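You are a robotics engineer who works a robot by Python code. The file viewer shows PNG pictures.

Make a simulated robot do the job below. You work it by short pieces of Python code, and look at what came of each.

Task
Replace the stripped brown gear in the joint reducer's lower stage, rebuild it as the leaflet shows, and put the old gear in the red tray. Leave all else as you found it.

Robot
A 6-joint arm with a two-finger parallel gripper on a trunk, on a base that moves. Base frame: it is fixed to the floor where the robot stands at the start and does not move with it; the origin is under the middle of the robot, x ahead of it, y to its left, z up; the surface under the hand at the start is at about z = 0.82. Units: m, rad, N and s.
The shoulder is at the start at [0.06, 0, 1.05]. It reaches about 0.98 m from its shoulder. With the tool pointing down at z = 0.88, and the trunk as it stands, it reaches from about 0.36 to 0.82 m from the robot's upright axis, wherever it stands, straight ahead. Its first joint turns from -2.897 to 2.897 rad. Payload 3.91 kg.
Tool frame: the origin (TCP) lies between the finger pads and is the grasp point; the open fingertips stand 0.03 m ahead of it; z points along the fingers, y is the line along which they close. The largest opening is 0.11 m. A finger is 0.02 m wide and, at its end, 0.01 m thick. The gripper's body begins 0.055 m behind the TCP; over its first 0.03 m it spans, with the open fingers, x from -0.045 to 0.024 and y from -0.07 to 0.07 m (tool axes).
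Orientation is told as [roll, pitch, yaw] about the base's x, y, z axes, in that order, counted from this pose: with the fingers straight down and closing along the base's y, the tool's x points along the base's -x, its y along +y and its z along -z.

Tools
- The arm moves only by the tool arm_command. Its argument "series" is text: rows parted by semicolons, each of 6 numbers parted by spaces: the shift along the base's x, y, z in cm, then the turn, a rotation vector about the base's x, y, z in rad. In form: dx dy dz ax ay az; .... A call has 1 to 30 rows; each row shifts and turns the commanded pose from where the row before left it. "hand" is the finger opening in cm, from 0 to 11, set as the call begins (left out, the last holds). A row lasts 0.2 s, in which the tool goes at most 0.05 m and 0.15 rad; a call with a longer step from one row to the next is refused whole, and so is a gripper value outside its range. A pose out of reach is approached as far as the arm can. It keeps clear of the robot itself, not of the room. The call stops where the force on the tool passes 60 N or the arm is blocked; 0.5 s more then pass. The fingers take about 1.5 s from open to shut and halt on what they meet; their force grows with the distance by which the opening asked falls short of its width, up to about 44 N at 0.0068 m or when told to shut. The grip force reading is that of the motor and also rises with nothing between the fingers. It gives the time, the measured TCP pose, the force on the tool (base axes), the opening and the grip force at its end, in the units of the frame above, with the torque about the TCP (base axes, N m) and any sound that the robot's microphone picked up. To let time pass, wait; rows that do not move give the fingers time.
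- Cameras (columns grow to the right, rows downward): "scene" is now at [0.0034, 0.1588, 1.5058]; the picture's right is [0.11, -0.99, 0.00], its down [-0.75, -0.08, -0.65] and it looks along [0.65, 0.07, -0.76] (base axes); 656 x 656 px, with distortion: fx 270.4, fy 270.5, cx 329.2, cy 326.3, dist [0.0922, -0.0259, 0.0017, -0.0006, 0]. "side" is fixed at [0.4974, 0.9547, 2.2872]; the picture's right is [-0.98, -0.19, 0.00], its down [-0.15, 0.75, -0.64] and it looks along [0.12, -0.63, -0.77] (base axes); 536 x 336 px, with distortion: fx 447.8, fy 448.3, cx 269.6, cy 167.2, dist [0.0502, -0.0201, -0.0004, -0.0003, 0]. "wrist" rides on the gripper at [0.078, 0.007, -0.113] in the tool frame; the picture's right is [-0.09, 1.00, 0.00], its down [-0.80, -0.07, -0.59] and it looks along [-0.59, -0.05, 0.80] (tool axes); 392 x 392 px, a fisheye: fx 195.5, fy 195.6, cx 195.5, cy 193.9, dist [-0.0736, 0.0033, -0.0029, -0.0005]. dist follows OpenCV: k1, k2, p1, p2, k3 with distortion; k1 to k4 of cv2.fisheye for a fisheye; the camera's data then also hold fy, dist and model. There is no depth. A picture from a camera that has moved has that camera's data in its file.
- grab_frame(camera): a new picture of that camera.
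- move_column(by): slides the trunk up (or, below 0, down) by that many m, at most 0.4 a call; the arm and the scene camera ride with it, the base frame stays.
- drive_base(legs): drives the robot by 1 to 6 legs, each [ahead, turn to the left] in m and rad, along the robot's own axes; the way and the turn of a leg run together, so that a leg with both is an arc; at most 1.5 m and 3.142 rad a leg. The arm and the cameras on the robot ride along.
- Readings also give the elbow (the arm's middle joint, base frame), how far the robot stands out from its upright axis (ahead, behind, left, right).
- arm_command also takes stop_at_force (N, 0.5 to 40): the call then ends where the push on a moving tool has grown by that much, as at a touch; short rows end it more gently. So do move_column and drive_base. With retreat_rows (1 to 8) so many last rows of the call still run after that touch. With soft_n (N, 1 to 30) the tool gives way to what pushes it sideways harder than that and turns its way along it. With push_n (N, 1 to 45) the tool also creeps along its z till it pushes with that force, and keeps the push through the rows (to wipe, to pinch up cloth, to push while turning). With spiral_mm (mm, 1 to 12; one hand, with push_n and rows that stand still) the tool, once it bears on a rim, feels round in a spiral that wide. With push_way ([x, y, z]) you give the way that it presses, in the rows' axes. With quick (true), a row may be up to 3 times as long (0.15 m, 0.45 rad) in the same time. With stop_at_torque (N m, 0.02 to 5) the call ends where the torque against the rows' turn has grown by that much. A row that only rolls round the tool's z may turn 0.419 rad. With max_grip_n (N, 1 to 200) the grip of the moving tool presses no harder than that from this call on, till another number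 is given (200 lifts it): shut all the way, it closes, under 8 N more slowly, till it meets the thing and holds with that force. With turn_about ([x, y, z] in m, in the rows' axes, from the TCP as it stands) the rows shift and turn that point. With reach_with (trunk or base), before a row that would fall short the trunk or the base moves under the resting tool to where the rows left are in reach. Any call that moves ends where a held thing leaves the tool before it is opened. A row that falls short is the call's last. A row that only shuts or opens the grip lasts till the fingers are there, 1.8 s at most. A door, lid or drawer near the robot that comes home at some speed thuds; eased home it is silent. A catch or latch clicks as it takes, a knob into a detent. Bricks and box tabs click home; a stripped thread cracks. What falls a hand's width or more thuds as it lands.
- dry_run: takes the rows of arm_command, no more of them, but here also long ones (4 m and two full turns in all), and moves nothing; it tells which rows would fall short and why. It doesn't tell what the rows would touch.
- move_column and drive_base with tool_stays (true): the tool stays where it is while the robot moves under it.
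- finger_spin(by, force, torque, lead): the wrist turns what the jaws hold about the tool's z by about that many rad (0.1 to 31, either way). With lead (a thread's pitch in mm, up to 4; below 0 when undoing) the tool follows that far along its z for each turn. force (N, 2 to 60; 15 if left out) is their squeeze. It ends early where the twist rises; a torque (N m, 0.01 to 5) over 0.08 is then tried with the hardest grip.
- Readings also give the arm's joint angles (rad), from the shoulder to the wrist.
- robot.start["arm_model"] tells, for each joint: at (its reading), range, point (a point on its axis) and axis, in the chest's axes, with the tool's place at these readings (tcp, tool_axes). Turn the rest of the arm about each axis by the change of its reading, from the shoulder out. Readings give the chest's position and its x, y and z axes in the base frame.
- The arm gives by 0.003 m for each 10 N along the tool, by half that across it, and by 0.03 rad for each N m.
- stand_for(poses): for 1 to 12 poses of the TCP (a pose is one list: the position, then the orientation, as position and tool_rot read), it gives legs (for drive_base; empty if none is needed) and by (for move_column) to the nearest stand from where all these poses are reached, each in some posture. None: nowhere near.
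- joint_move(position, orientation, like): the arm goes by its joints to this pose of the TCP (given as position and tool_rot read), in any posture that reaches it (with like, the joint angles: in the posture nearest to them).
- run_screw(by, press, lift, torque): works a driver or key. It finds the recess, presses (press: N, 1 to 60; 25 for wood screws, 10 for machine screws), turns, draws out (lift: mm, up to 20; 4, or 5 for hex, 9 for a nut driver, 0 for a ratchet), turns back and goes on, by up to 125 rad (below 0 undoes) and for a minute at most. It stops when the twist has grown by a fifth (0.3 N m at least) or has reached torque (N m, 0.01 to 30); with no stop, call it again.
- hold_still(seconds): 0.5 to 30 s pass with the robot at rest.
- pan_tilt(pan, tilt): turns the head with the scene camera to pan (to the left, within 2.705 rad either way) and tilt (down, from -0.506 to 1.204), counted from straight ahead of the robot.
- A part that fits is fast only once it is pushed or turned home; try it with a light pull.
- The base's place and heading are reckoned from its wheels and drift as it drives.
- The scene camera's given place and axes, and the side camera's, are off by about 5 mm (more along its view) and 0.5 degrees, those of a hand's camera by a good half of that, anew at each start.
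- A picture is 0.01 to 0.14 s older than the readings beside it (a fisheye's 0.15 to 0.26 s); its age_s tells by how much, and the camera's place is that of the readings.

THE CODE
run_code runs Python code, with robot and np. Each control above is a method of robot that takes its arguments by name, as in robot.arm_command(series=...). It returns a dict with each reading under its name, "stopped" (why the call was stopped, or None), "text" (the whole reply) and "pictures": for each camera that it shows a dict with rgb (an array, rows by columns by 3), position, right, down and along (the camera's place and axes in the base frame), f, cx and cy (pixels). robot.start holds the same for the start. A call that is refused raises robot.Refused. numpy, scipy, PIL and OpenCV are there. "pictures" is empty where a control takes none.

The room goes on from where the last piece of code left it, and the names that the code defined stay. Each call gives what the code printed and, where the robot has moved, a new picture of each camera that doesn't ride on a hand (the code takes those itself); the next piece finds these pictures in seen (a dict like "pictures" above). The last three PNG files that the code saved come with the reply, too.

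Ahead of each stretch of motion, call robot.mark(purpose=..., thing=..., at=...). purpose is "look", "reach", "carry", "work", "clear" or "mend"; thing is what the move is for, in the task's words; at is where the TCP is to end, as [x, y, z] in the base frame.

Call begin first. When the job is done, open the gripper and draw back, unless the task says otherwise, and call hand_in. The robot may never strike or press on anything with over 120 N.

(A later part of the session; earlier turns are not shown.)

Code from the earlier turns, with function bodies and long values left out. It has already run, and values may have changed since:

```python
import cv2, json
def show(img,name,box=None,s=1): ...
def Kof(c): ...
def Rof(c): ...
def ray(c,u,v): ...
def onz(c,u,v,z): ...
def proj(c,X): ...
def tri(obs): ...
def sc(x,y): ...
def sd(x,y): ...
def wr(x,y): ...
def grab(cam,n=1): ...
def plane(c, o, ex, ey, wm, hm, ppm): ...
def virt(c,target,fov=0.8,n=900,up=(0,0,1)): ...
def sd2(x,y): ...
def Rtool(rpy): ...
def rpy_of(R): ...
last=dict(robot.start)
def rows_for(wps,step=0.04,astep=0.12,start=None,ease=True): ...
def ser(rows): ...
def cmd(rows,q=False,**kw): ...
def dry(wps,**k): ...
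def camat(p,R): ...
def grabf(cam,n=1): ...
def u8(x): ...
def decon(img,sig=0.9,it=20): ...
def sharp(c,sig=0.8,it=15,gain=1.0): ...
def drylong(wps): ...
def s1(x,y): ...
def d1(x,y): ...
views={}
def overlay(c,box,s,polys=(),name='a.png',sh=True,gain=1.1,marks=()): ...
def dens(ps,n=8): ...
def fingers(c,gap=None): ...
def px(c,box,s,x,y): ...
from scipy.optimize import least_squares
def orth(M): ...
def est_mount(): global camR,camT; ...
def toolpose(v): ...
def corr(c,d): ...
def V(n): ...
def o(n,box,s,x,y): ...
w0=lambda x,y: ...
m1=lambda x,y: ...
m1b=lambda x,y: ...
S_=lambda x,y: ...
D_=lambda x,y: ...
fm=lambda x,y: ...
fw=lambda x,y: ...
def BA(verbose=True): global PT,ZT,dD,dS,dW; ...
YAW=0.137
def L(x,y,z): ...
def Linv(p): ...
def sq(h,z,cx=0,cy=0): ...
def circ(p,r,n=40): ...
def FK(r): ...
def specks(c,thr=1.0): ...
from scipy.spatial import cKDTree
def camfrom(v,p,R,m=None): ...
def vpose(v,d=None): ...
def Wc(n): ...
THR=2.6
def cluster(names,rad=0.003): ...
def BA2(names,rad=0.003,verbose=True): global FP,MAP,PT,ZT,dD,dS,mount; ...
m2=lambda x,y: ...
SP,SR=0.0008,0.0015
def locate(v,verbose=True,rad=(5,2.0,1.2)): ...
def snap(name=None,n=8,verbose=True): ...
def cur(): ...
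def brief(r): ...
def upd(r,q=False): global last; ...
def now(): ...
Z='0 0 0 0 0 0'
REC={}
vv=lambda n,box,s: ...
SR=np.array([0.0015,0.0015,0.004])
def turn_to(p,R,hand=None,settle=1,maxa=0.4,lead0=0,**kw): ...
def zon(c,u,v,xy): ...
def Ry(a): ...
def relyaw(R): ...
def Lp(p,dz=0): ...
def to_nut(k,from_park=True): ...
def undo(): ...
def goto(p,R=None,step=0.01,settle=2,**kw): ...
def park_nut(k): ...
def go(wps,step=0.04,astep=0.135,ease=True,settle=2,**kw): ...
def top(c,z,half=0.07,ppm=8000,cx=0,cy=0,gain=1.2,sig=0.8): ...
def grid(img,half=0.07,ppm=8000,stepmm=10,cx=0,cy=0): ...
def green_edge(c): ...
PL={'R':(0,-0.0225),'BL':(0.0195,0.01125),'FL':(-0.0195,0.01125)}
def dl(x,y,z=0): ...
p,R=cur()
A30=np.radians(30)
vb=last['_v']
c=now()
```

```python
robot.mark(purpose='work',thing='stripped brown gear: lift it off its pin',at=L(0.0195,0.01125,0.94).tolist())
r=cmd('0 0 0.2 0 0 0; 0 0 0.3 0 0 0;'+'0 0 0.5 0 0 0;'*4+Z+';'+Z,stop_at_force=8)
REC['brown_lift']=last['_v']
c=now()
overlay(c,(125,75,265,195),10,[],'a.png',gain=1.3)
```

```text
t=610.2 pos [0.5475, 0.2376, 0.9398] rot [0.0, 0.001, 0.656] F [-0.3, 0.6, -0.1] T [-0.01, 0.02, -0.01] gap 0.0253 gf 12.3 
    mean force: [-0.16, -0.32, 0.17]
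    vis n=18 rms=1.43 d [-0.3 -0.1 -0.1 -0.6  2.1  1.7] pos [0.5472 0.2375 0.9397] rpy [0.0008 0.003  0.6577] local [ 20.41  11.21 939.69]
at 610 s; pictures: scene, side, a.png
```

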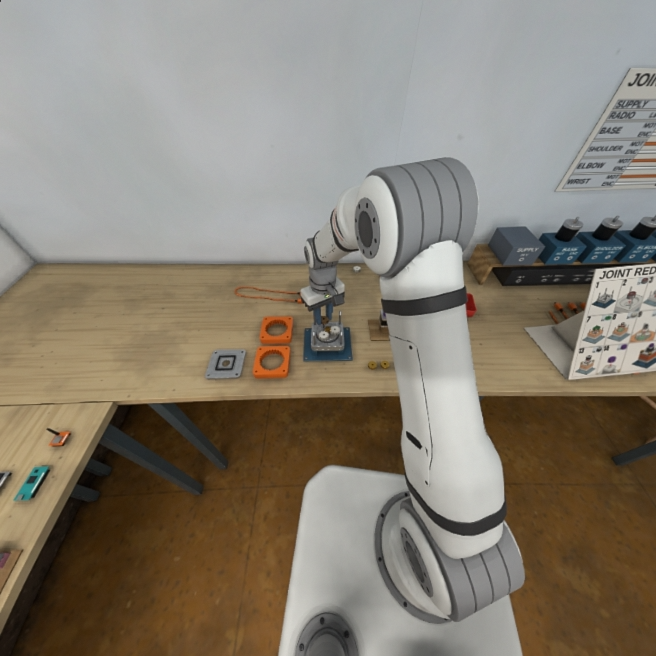

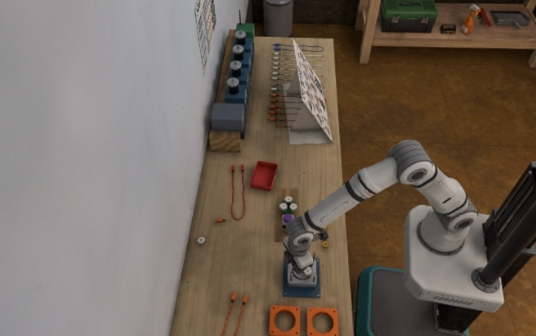

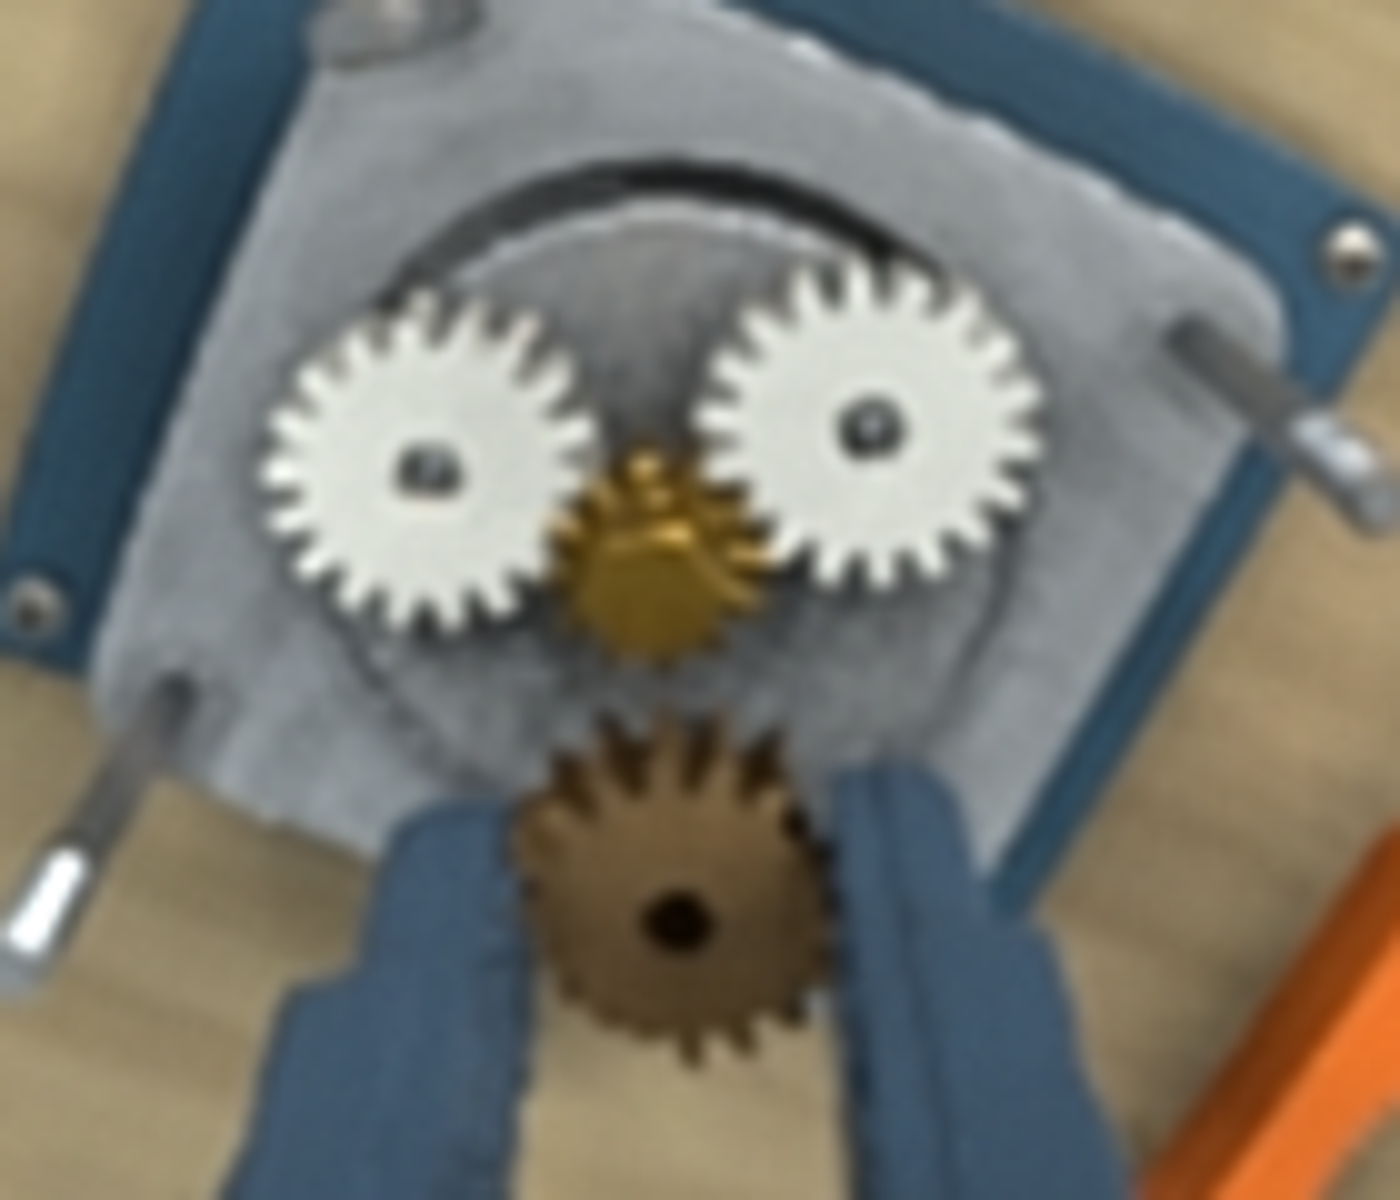

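```python
robot.mark(purpose='carry',thing='old brown gear to the bench until the rebuild is done',at=L(0.16,-0.05,0.855).tolist())
p,R=cur()
r=go([(p+[0,0,0.035],R),(L(0.08,-0.01,0.985),Ry(0.35)),(L(0.153,-0.046,0.93),Ry(0.05)),(L(0.16,-0.05,0.864),Ry(0))],settle=0)
r=cmd('0 0 -0.3 0 0 0;'*6,stop_at_force=2)
REC['brown_rest']=last['_v']
c=now()
overlay(c,(0,20,392,215),3.5,[],'a.png',gain=1.2)
S2=grabf('scene',20); show(sharp(S2,0.7,15,1.3)['rgb'],'b.png',(290,250,400,360),10)
D2=grabf('side',20); show(sharp(D2,0.7,12,1.6)['rgb'],'c.png',(180,210,330,310),8)
```

```text
t=612.3 pos [0.6922, 0.1957, 0.8639] rot [0.001, -0.001, 0.137] F [-0.4, -0.5, -0.5] T [0.0, 0.02, 0.01] gap 0.0253 gf 12.5 
    vis n=10 rms=1.12 d [ 1.3 -0.5  0.3  0.1 -0.2  2.4] pos [0.6935 0.1952 0.8642] rpy [ 0.0011 -0.0012  0.1394] local [159.57 -50.63 864.16]
t=613.9 pos [0.6947, 0.1959, 0.8535] rot [0.0, -0.001, 0.137] F [1.1, 0.5, 1.8] T [-0.01, 0.01, 0.02] gap 0.0253 gf 12.4 STOP:stopped in row 5: the force on the tool changed by as much as was asked; the commanded pose now lies on the row's line, as far along as the tool got
    stopped in row 5: the force on the tool changed by as much as was asked; the commanded pose now lies on the row's line, as far along as the tool got
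    vis n=7 rms=1.21 d [-1.2 -0.3 -0.  -0.4 -0.7  1.8] pos [0.6935 0.1956 0.8535] rpy [-0.0005 -0.0016  0.1388] local [159.68 -50.22 853.5 ]
at 614 s; pictures: scene, side, a.png, b.png, c.png
```

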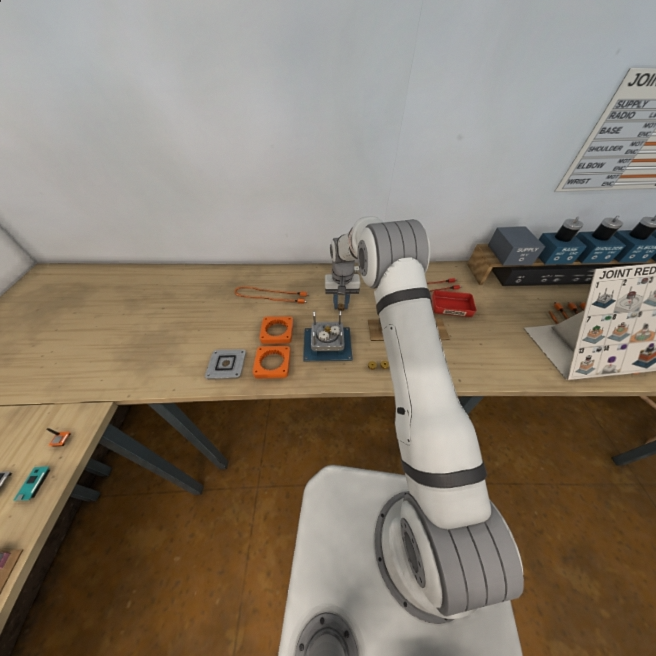

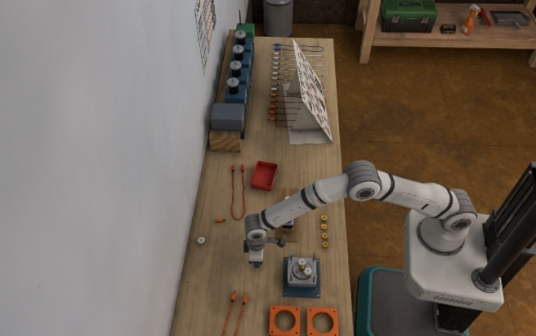

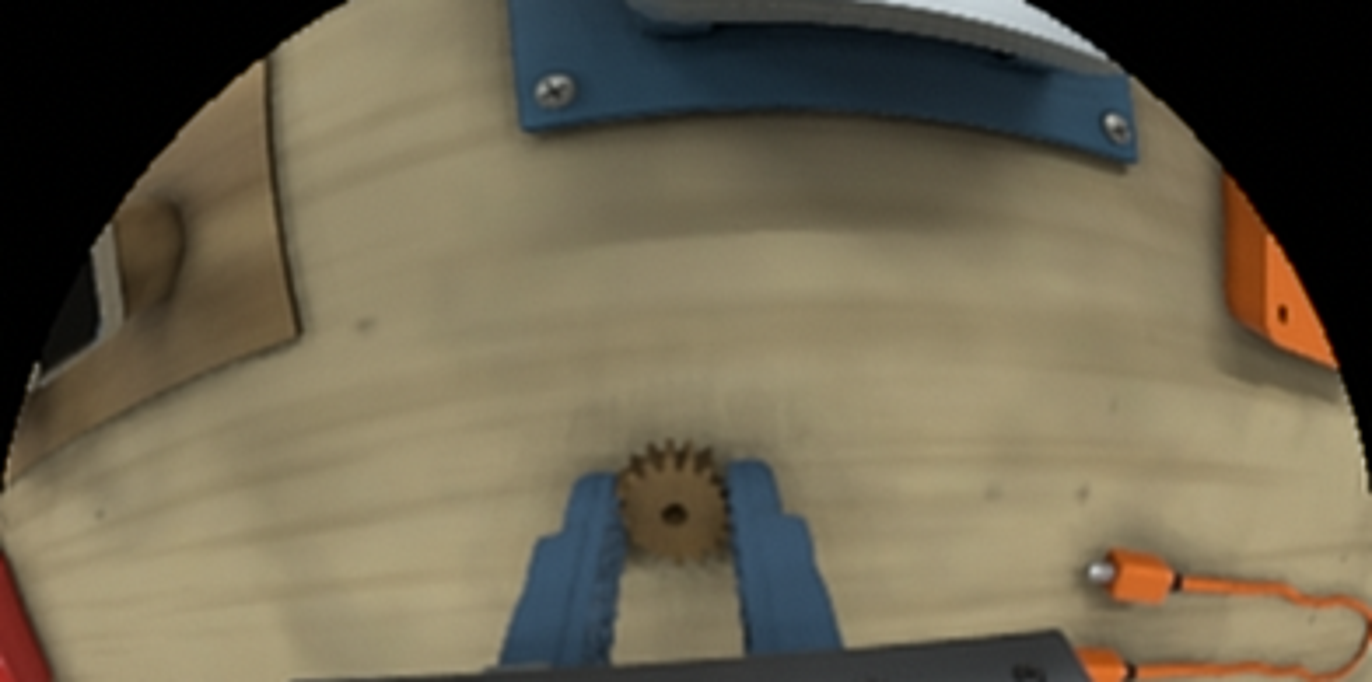

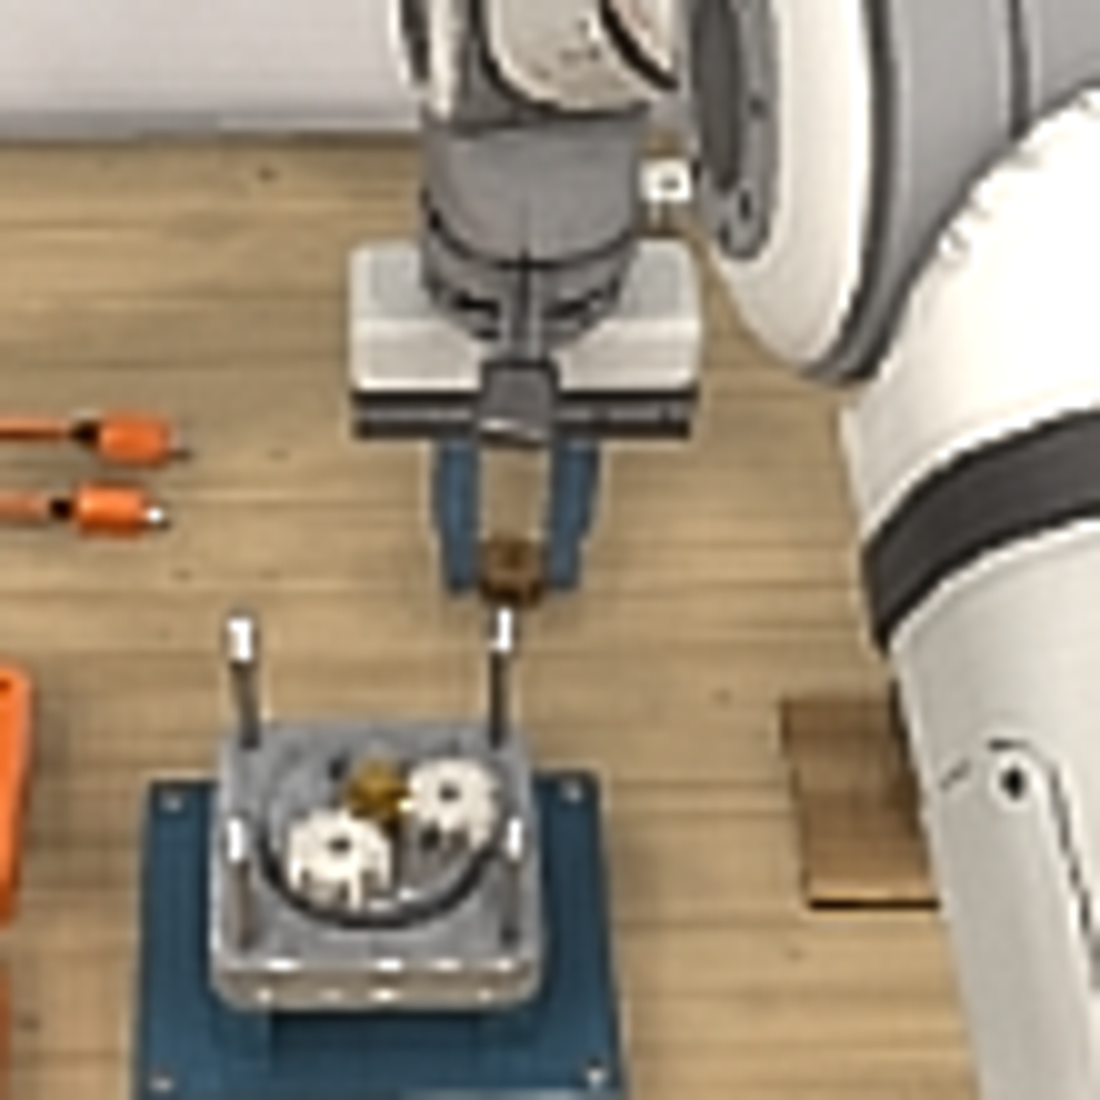

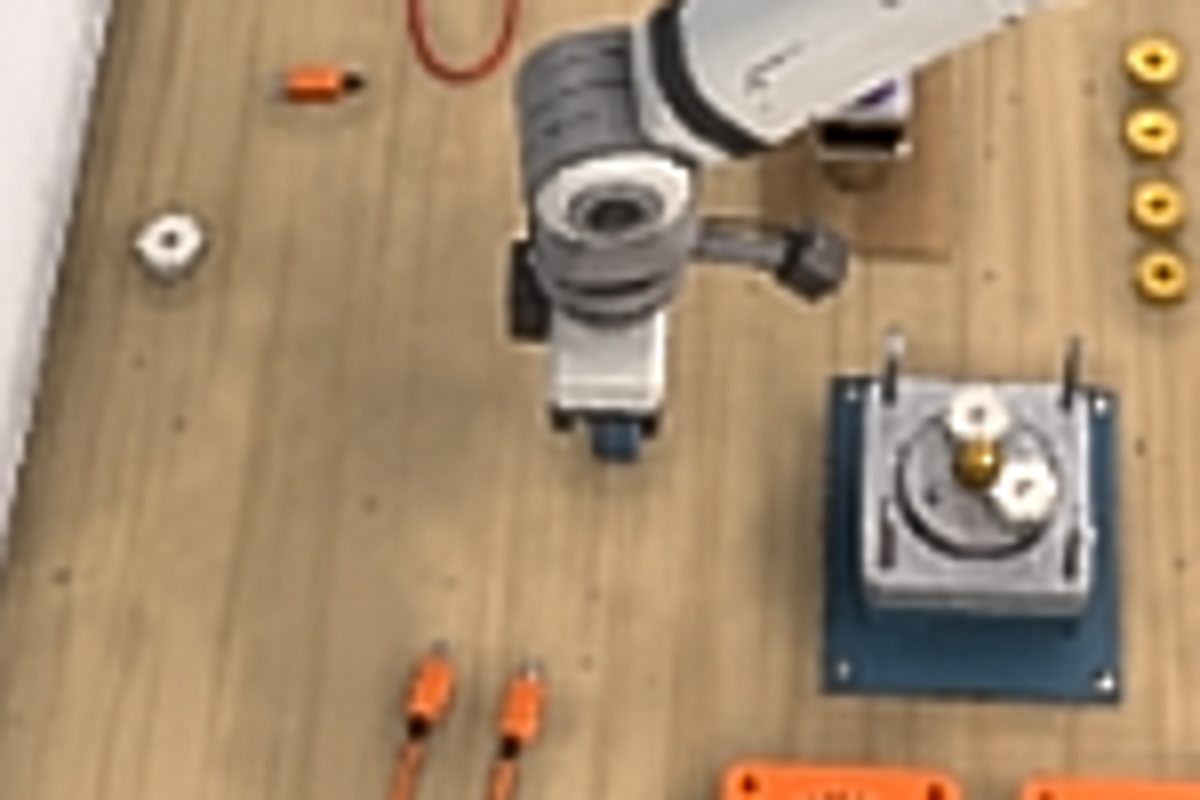

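```python
TI=0.49
def Rt(a,t=TI): return Rtool([0,-t,YAW+a])
G=np.array([0.9156,0.1499,0.8315])
def tcp_for_gear(G,a,s=0.004,tz=0.826):
    R=Rt(a); fw=np.array([np.cos(YAW+a),np.sin(YAW+a),0]); T=np.array([G[0],G[1],tz])+s*fw; return T-0.03*R[:,2]
pg=tcp_for_gear(G,0); pre=pg-0.03*Rt(0)[:,2]+[0,0,0.012]; print(pg,pre)
p,R=cur()
wps=[(p+[0,0,0.03],R),((0.78,0.175,0.915),Rt(0,0.27)),((0.86,0.152,0.905),Rt(0,0.46)),(pre,Rt(0))]
dry(wps+[(pg,Rt(0))])
robot.mark(purpose='clear',thing='old brown gear',at=(p+[0,0,0.03]).tolist())
r=cmd(Z,hand=4.4,q=True,max_grip_n=200)
robot.mark(purpose='reach',thing='new white gear',at=pg.tolist())
r=go(wps,step=0.035)
c=snap(n=20); vs1=last['_v']; print(vs1)
overlay(c,(0,20,392,215),3.5,[],'a.png',gain=1.2)
overlay(c,(160,115,230,175),16,[(circ(G,0.015),'red')],'b.png',gain=1.1)
```

```text
[0.9056 0.1485 0.8525] [0.8916 0.1466 0.8909]
every row is in reach
t=616.8 pos [0.8902, 0.1471, 0.8921] rot [0.002, -0.488, 0.132] F [0.0, 0.2, 0.0] T [0.01, -0.01, 0.02] gap 0.0445 gf 0.1 
    mean force: [-0.08, -0.29, 0.14]
    vis n=1 rms=0.00 d [0. 0. 0. 0. 0. 0.] pos [0.8902 0.1471 0.8921] rpy [ 0.002 -0.488  0.132] local [ 347.89 -125.17  892.1 ]
    vis n=1 rms=6.22 d [ 0.3 -0.6 -2.2 -0.7 -0.6 -9.3] pos [0.8905 0.1465 0.8899] rpy [ 0.0011 -0.4885  0.1231] local [ 348.07 -125.83  889.87]
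v90
at 617 s; pictures: scene, side, a.png, b.png
```

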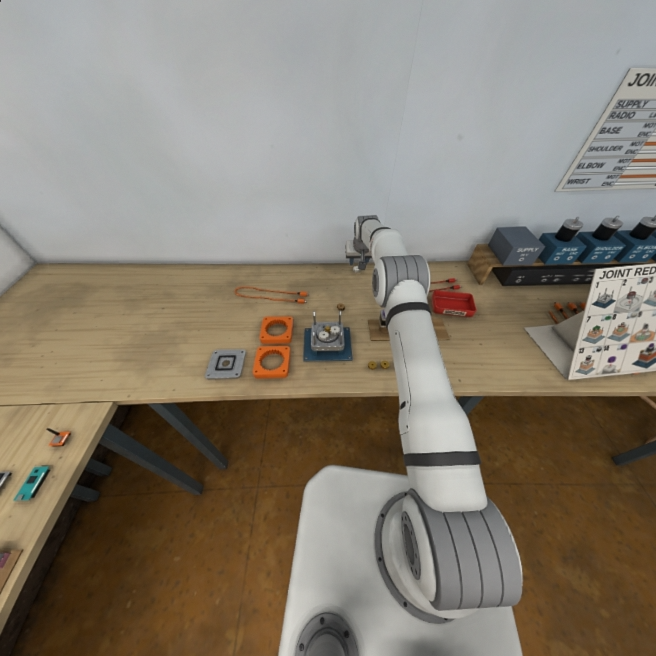

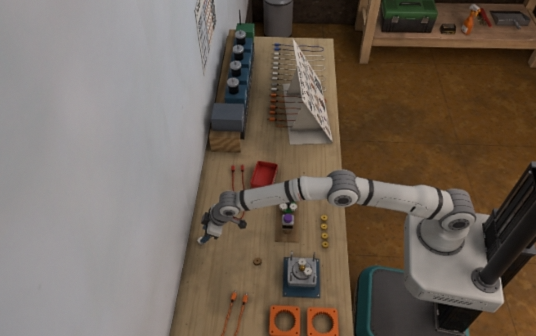

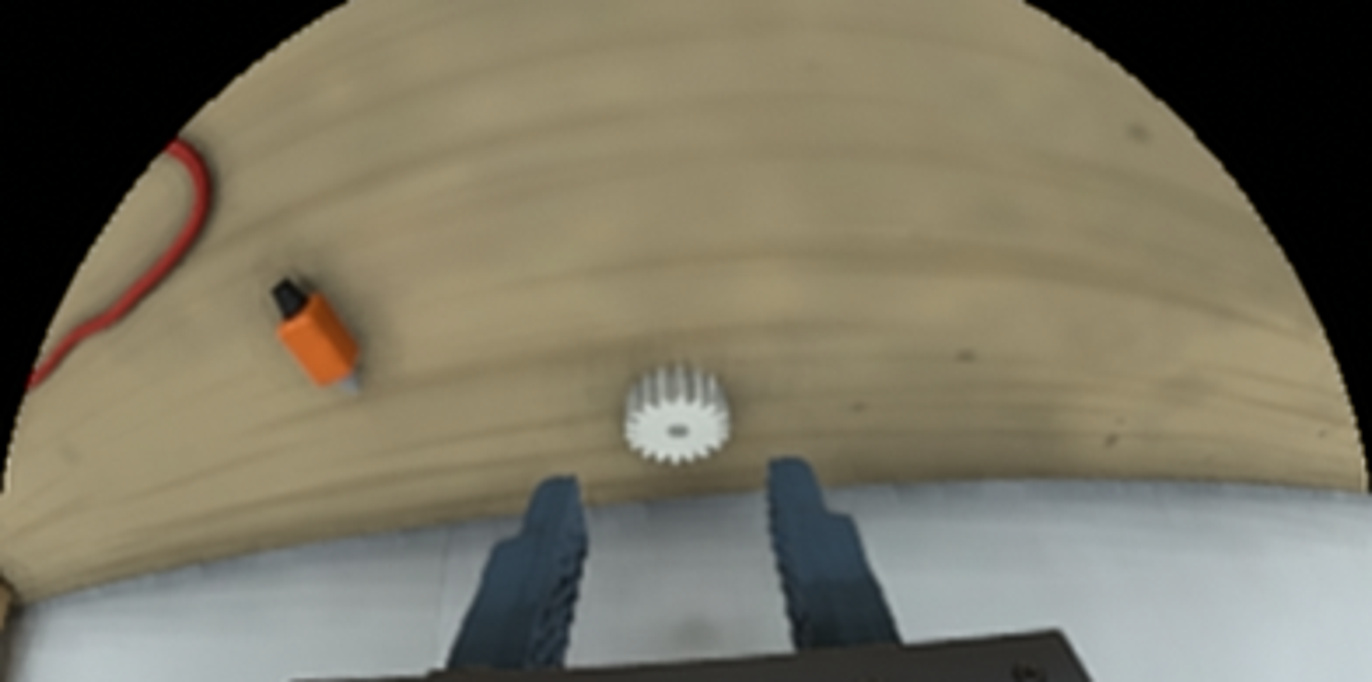

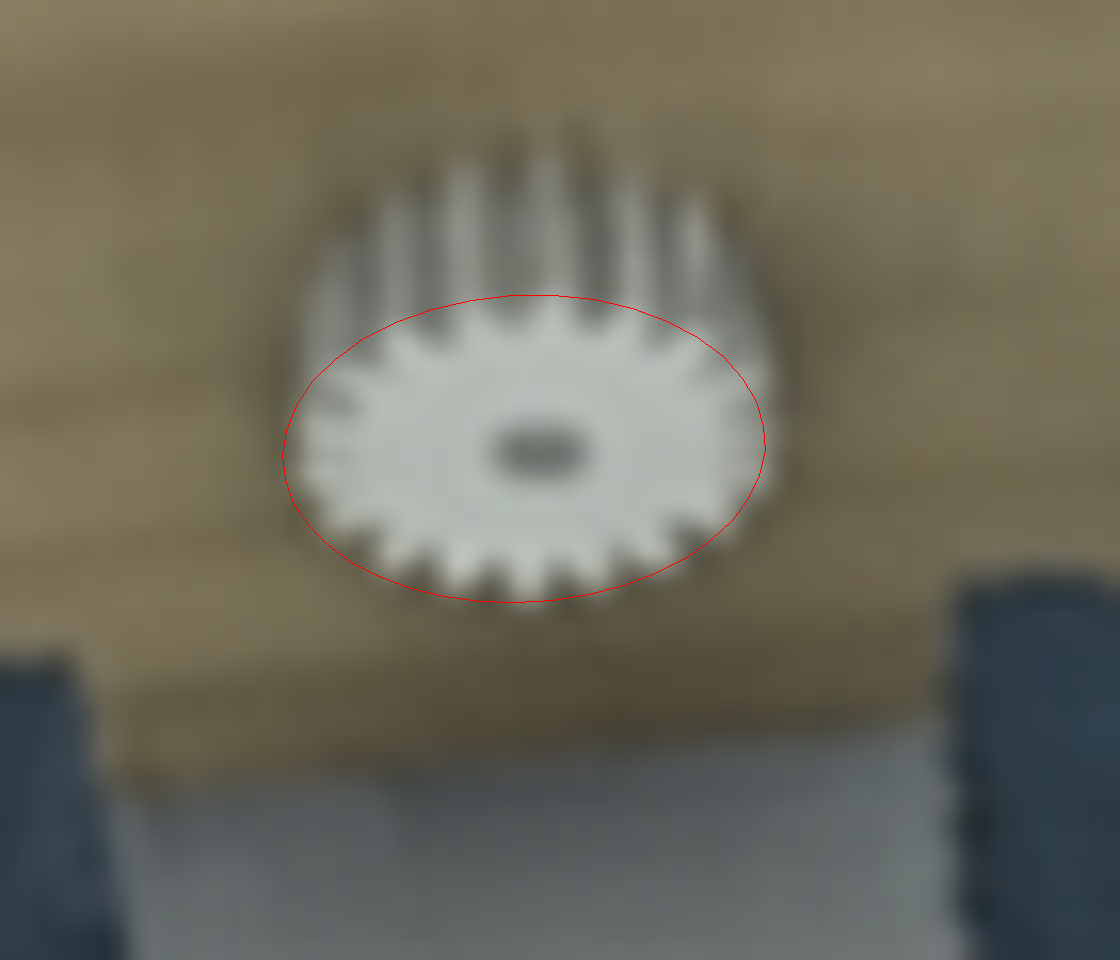

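```python
_loc=locate
def locate(v,verbose=True,rad=(5,2.0,1.2)):
    if 'sp' not in v: v['sp']=specks(v)
    sp=v['sp'][v['sp'][:,2]>THR*0.7]; X=np.c_[MAP,np.full(len(MAP),ZT)]; d=np.zeros(6); n=0; rms=0
    if len(sp)>=3:
        T=cKDTree(sp[:,:2])
        for rd in rad:
            c=camfrom(v,*vpose(v,d)); q=proj(c,X); dist,j=T.query(q); ok=(dist<rd)&(np.hypot(q[:,0]-195.5,q[:,1]-194)<186)
            n=ok.sum()
            if n<3: break
            sg=(0.15+0.6/sp[j[ok],2])[:,None]
            f=lambda d: np.r_[((proj(camfrom(v,*vpose(v,d)),X[ok])-sp[j[ok],:2])/sg).ravel(),d[:3]/SP/1.3,d[3:]/SR/1.3]
            s=least_squares(f,d,x_scale=0.001,loss='cauchy',f_scale=2); d=s.x; rms=np.sqrt(np.mean(s.fun**2))
    if n<4 or rms>2: d=np.zeros(6)
    v['d']=d
    p,R=vpose(v)
    if verbose: print('    vis n=%d rms=%.2f'%(n,rms),'d',np.round(d*1000,1),'pos',p,'rpy',rpy_of(R),'local',np.round(Linv(p)*1000,2))
    return p,R
locate(views[vs1])
def gear_poly(ph,N=18,ra=0.015,rf=0.0116,m=0.0015):
    rp=N*m/2; pts=[]
    prof=[(rf,0.00118/rf*1.0),(rp-0.0007,0.00122/(rp-0.0007)),(rp,0.0011/rp),(ra-0.0006,0.00078/ra),(ra,0.00045/ra)]
    for k in range(N):
        a=ph+2*np.pi*k/N
        for r_,h in prof: pts.append((r_*np.cos(a-h),r_*np.sin(a-h)))
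        for r_,h in prof[::-1]: pts.append((r_*np.cos(a+h),r_*np.sin(a+h)))
    return np.array(pts)
def raster(c,X,box,ss=10):
    q=(proj(c,X)-np.array(box[:2])+.5)*ss-.5
    m=np.zeros(((box[3]-box[1])*ss,(box[2]-box[0])*ss),np.uint8); cv2.fillPoly(m,[np.round(q*16).astype(np.int32)],255,cv2.LINE_AA,4); return m.astype(np.float32)/255
def down(m,ss=10,sig=0.75):
    m=cv2.GaussianBlur(m,(0,0),sig*ss); return cv2.resize(m,(m.shape[1]//ss,m.shape[0]//ss),interpolation=cv2.INTER_AREA)
def fit_gear(c,G0,ph0=None,h=0.012,free_z=False,maskf=None,showit=None,Rg=np.eye(3),sig=0.75):
    G0=np.array(G0,float); q=proj(c,np.vstack([circ(G0,0.018),circ(G0-[0,0,h],0.018)]))
    box=(int(q[:,0].min())-1,int(q[:,1].min())-1,int(q[:,0].max())+2,int(q[:,1].max())+2)
    img=c['rgb'][box[1]:box[3],box[0]:box[2]].astype(np.float32); y=img[...,2]
    Wm=down(raster(c,circ(G0,0.017),box),sig=0.1)>0.5
    if maskf is not None: Wm&=maskf(img,box)
    uu,vv_=np.meshgrid(np.linspace(-1,1,y.shape[1]),np.linspace(-1,1,y.shape[0]))
    def model(x):
        Gc=G0+[x[0],x[1],x[3] if free_z else 0]; P2=gear_poly(x[2]); P3=np.c_[P2,np.zeros(len(P2))]
        t=raster(c,Gc+P3@Rg.T,box); ho=raster(c,Gc+circ([0,0,0],0.003)@Rg.T,box); s=t.copy()
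        for k in range(1,9): s=np.maximum(s,raster(c,Gc+(P3-[0,0,h*k/8])@Rg.T,box))
        T,Ho,Sd=down(t-ho,sig=sig),down(ho,sig=sig),down(s-t,sig=sig); Bg=1-T-Ho-Sd
        A=np.stack([T,T*uu,T*vv_,T*uu*uu,Ho,Sd,Sd*uu,Sd*uu*uu,Bg,Bg*uu,Bg*vv_],-1)
        k=np.linalg.lstsq(A[Wm],y[Wm],rcond=None)[0]; return A@k
    f=lambda x:(model(x)-y)[Wm]
    if ph0 is None:
        phs=np.radians(np.arange(0,20,2.5)); ph0=phs[np.argmin([np.sum(f([0,0,a,0])**2) for a in phs])]
    x=np.array([0,0,ph0,0.]); st_=np.array([1e-4,1e-4,0.008,2e-4]); nv=4 if free_z else 3
    for it in range(10):
        r0=f(x); J=np.stack([(f(x+np.eye(4)[i]*st_[i])-f(x-np.eye(4)[i]*st_[i]))/(2*st_[i]) for i in range(nv)],1)
        dx=np.linalg.lstsq(J,-r0,rcond=None)[0]; x[:nv]+=dx
        if np.all(np.abs(dx)<st_[:nv]*0.1): break
    if showit: show(u8(np.hstack([y*Wm,model(x)*Wm,(128+3*(y-model(x)))*Wm])),showit,None,8)
    Gc=G0+[x[0],x[1],x[3] if free_z else 0]
    return Gc,(np.degrees(x[2]-YAW))%20,np.sqrt(np.mean(f(x)**2))
c=Wc(vs1)
G1=onz(c,160+541/16-.5,115+452/16-.5,0.8315); print(G1)
print(fit_gear(c,G1,showit='a.png')); print(fit_gear(c,G1,free_z=True))
c=Wc(vb)
for k,(x,y) in PL.items():
    if k!='BL':
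        g=fit_gear(c,L(x,y,0.8915),free_z=False,showit='b.png'); print(k,Linv(g[0])*1000,g[1:])
        g=fit_gear(c,L(x,y,0.8915),free_z=True); print(k,Linv(g[0])*1000,g[1:])
```

```text
vis n=1 rms=6.22 d [0. 0. 0. 0. 0. 0.] pos [0.8902 0.1471 0.8921] rpy [ 0.002 -0.488  0.132] local [ 347.89 -125.17  892.1 ]
[0.9174 0.152  0.8315]
(array([0.9176, 0.1518, 0.8315]), np.float64(11.257489786407145), np.float64(3.8918623577991434))
(array([0.9167, 0.1518, 0.8322]), np.float64(11.335229901587544), np.float64(3.7887996167389515))
R [ -0.3137 -22.2562 891.5   ] (np.float64(10.273686938618596), np.float64(10.552410233475879))
R [ -0.5168 -22.234  892.1983] (np.float64(10.208650025513148), np.float64(10.575582114306252))
FL [-19.8331  11.5453 891.5   ] (np.float64(9.908919364490044), np.float64(9.881885603141697))
FL [-20.0658  11.3125 892.5538] (np.float64(9.962377135497686), np.float64(9.810741374919926))
at 617 s; pictures: a.png, b.png
```

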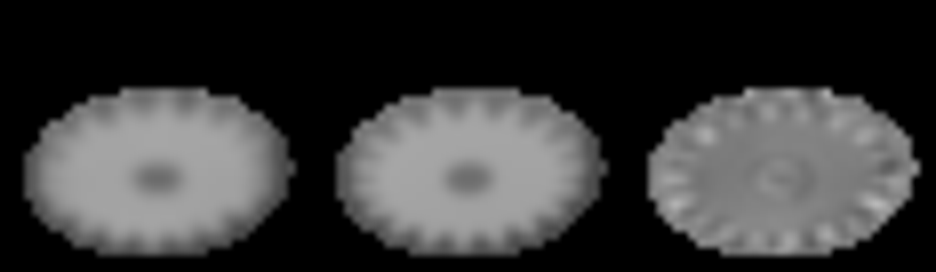

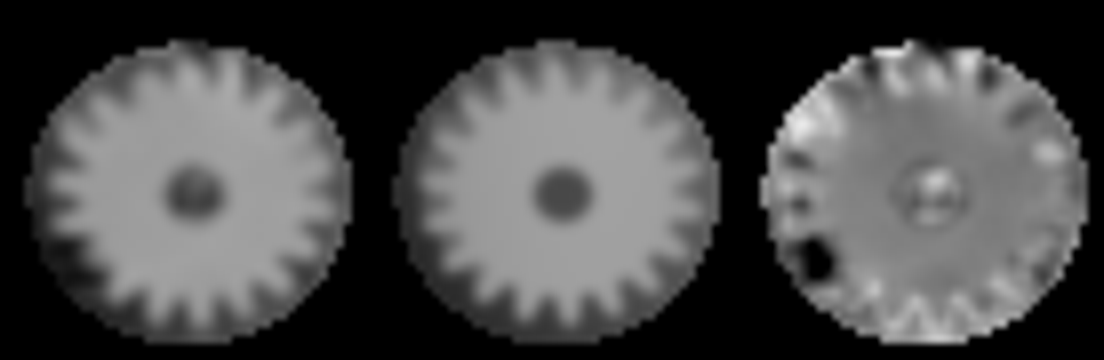

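```python
G=np.array([0.9174,0.1518,0.8315]); ag=np.radians(11.3)
pg=tcp_for_gear(G,ag,tz=0.8263); print(pg)
p,R=cur()
wps=[(pg+[-0.003,-0.001,0.014],Rt(ag)),(pg,Rt(ag))]
r=go(wps,step=0.012,stop_at_force=4)
c=snap(n=20); vs2=last['_v']; print(vs2)
g=fit_gear(c,G,showit='b.png'); print(g, fit_gear(c,G,free_z=True))
overlay(c,(150,125,240,200),14,[(circ(G,0.015),'red')]+fingers(c),'a.png',gain=1.1)
```

```text
[0.9078 0.1485 0.8528]
t=619.1 pos [0.9102, 0.1473, 0.8523] rot [0.0, -0.49, 0.338] F [-0.4, 0.4, 0.3] T [0.01, 0.0, 0.03] gap 0.0445 gf 0.1 
    mean force: [0.1, 0.19, 0.2]
    vis n=2 rms=0.00 d [0. 0. 0. 0. 0. 0.] pos [0.9102 0.1473 0.8523] rpy [ 0.    -0.49   0.338] local [ 367.73 -127.71  852.3 ]
    vis n=2 rms=0.00 d [0. 0. 0. 0. 0. 0.] pos [0.9102 0.1473 0.8523] rpy [ 0.    -0.49   0.338] local [ 367.73 -127.71  852.3 ]
v92
(array([0.9169, 0.1501, 0.8315]), np.float64(11.219345222835404), np.float64(5.381815513891331)) (array([0.9206, 0.1512, 0.829 ]), np.float64(11.188558373658132), np.float64(5.676724485854098))
at 619 s; pictures: scene, side, b.png, a.png
```

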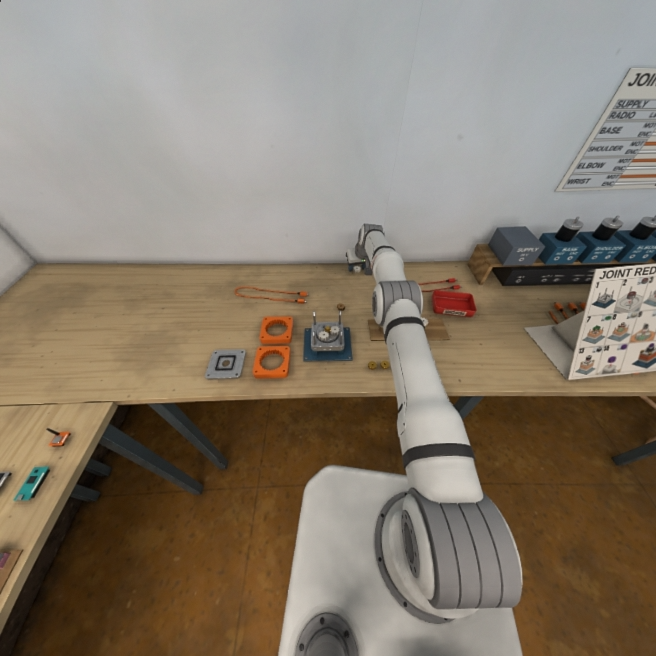

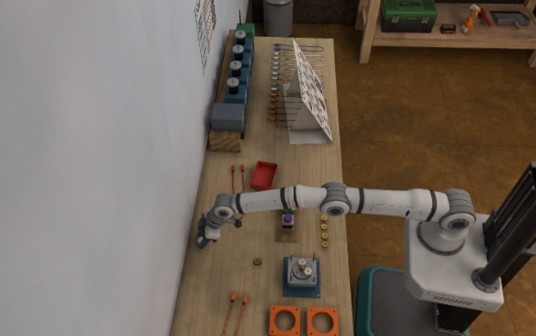

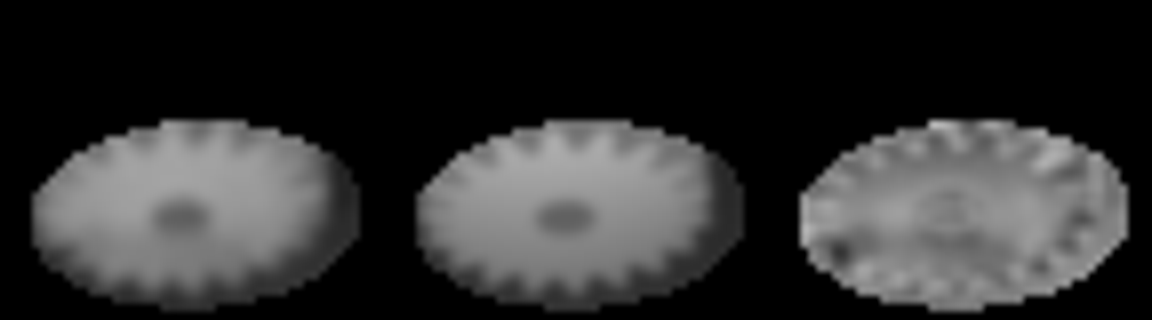

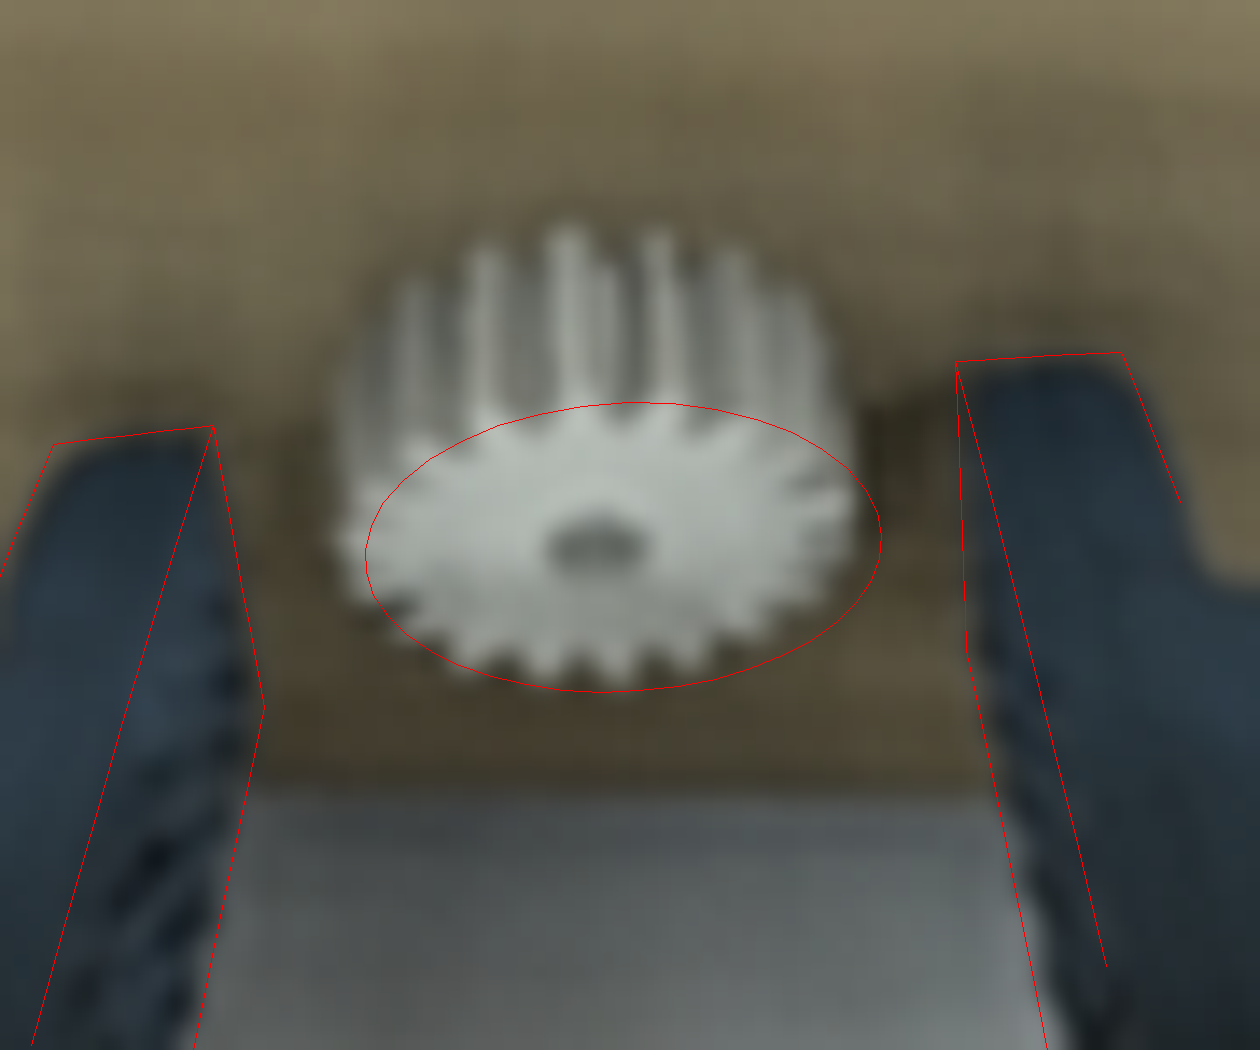

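```python
fw=np.array([np.cos(YAW+ag),np.sin(YAW+ag),0])
r=cmd(np.vstack([np.r_[-0.2*fw,0,0,0],np.zeros((5,6))]),hand=0,max_grip_n=30)
c=snap(n=20); vs3=last['_v']; print(vs3)
g=fit_gear(c,G,showit='b.png'); print(g)
overlay(c,(150,125,240,200),14,[(circ(g[0],0.015),'red')]+fingers(c),'a.png',gain=1.1)
```

```text
t=620.4 pos [0.9069, 0.1486, 0.8527] rot [0.0, -0.49, 0.338] F [0.6, 0.1, 0.0] T [0.01, 0.01, -0.03] gap 0.0247 gf 28.0 
    mean force: [0.03, 0.18, 0.2]
    vis n=1 rms=0.00 d [0. 0. 0. 0. 0. 0.] pos [0.9069 0.1486 0.8527] rpy [ 0.    -0.49   0.338] local [ 364.64 -125.97  852.7 ]
    vis n=1 rms=0.00 d [0. 0. 0. 0. 0. 0.] pos [0.9069 0.1486 0.8527] rpy [ 0.    -0.49   0.338] local [ 364.64 -125.97  852.7 ]
v94
(array([0.9174, 0.1527, 0.8315]), np.float64(11.438674743940089), np.float64(7.1555859735680505))
at 620 s; pictures: scene, side, b.png, a.png
```

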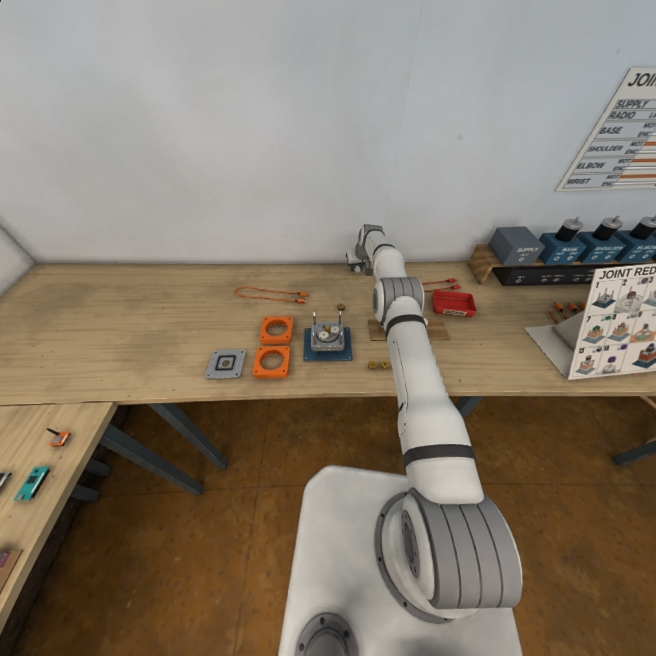

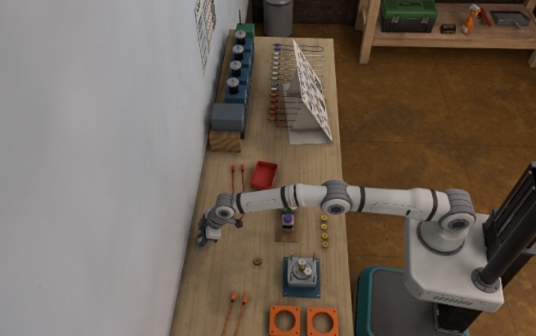

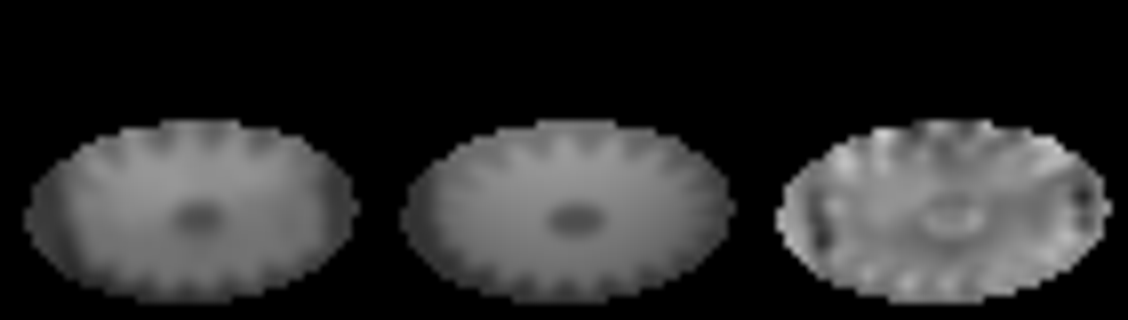

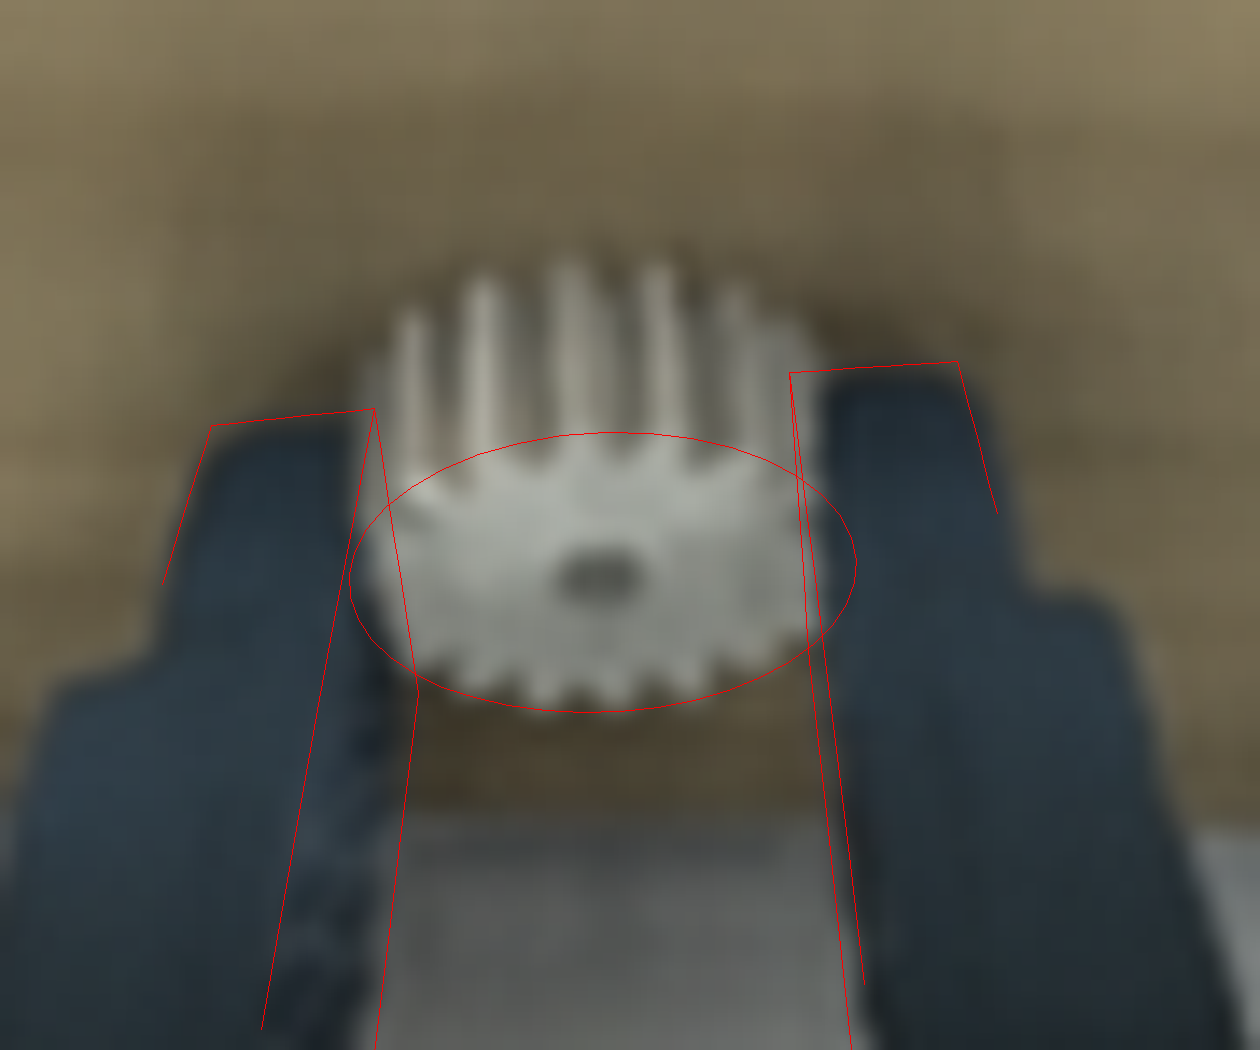

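```python
v=views[vs3]; p,R=vpose(v)
gt=R.T@(g[0]-p); print(gt); gt[1]=0
Rg_t=R.T@np.eye(3)   # gear axes in the tool frame
ph_t=11.3-np.degrees(relyaw(R)); print('phase - yaw',ph_t)
ai=np.radians(30-ph_t); print(np.degrees(ai))
PIN=L(0.0195,0.01125,0.8915)
def tcp_gear(Gw,a): return np.array(Gw)-Rt(a)@gt
robot.mark(purpose='carry',thing='new white gear onto the bare pin of the lower stage',at=tcp_gear(PIN,ai).tolist())
wps=[(p+[-0.006,-0.002,0.03],R),((0.80,0.165,0.96),Rt(ag+0.1)),(tcp_gear(PIN+[0.05,-0.005,0.085],ai),Rt(ai)),(tcp_gear(PIN+[0.002,0,0.06],ai),Rt(ai)),(tcp_gear(PIN+[0,0,0.026],ai),Rt(ai))]
dry(wps)
r=go(wps,step=0.033)
c=snap(n=20); vi1=last['_v']; print(vi1)
gw=c['tcp']+c['R']@gt; print(Linv(gw)*1000)
polys=[(circ(L(x,y,0.8915),0.015),'blue') for x,y in PL.values()]+[(circ(PIN,0.003),'lime'),(circ(gw,0.015),'red'),(circ(gw,0.003),'red')]
overlay(c,(120,65,270,190),9,polys,'a.png',gain=1.2)
```

```text
[-0.      0.0004  0.024 ]
phase - yaw -0.21645168212955035
30.216451682129552
every row is in reach
t=624.1 pos [0.5373, 0.2304, 0.9382] rot [0.001, -0.488, 0.658] F [0.1, -0.1, 0.4] T [-0.01, -0.01, 0.0] gap 0.0247 gf 28.0 
    mean force: [0.04, -0.06, -0.4]
    vis n=17 rms=0.80 d [-1.4 -1.3 -0.5  0.6 -0.3  1.2] pos [0.5359 0.2291 0.9377] rpy [ 0.0013 -0.4886  0.6591] local [  8.14   4.42 937.73]
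    vis n=16 rms=0.86 d [-1.4 -1.4 -0.4  0.6 -0.3  1.1] pos [0.5359 0.229  0.9378] rpy [ 0.0013 -0.4886  0.659 ] local [  8.09   4.3  937.82]
v96
[ 17.8484   9.9535 916.6046]
at 624 s; pictures: scene, side, a.png
```

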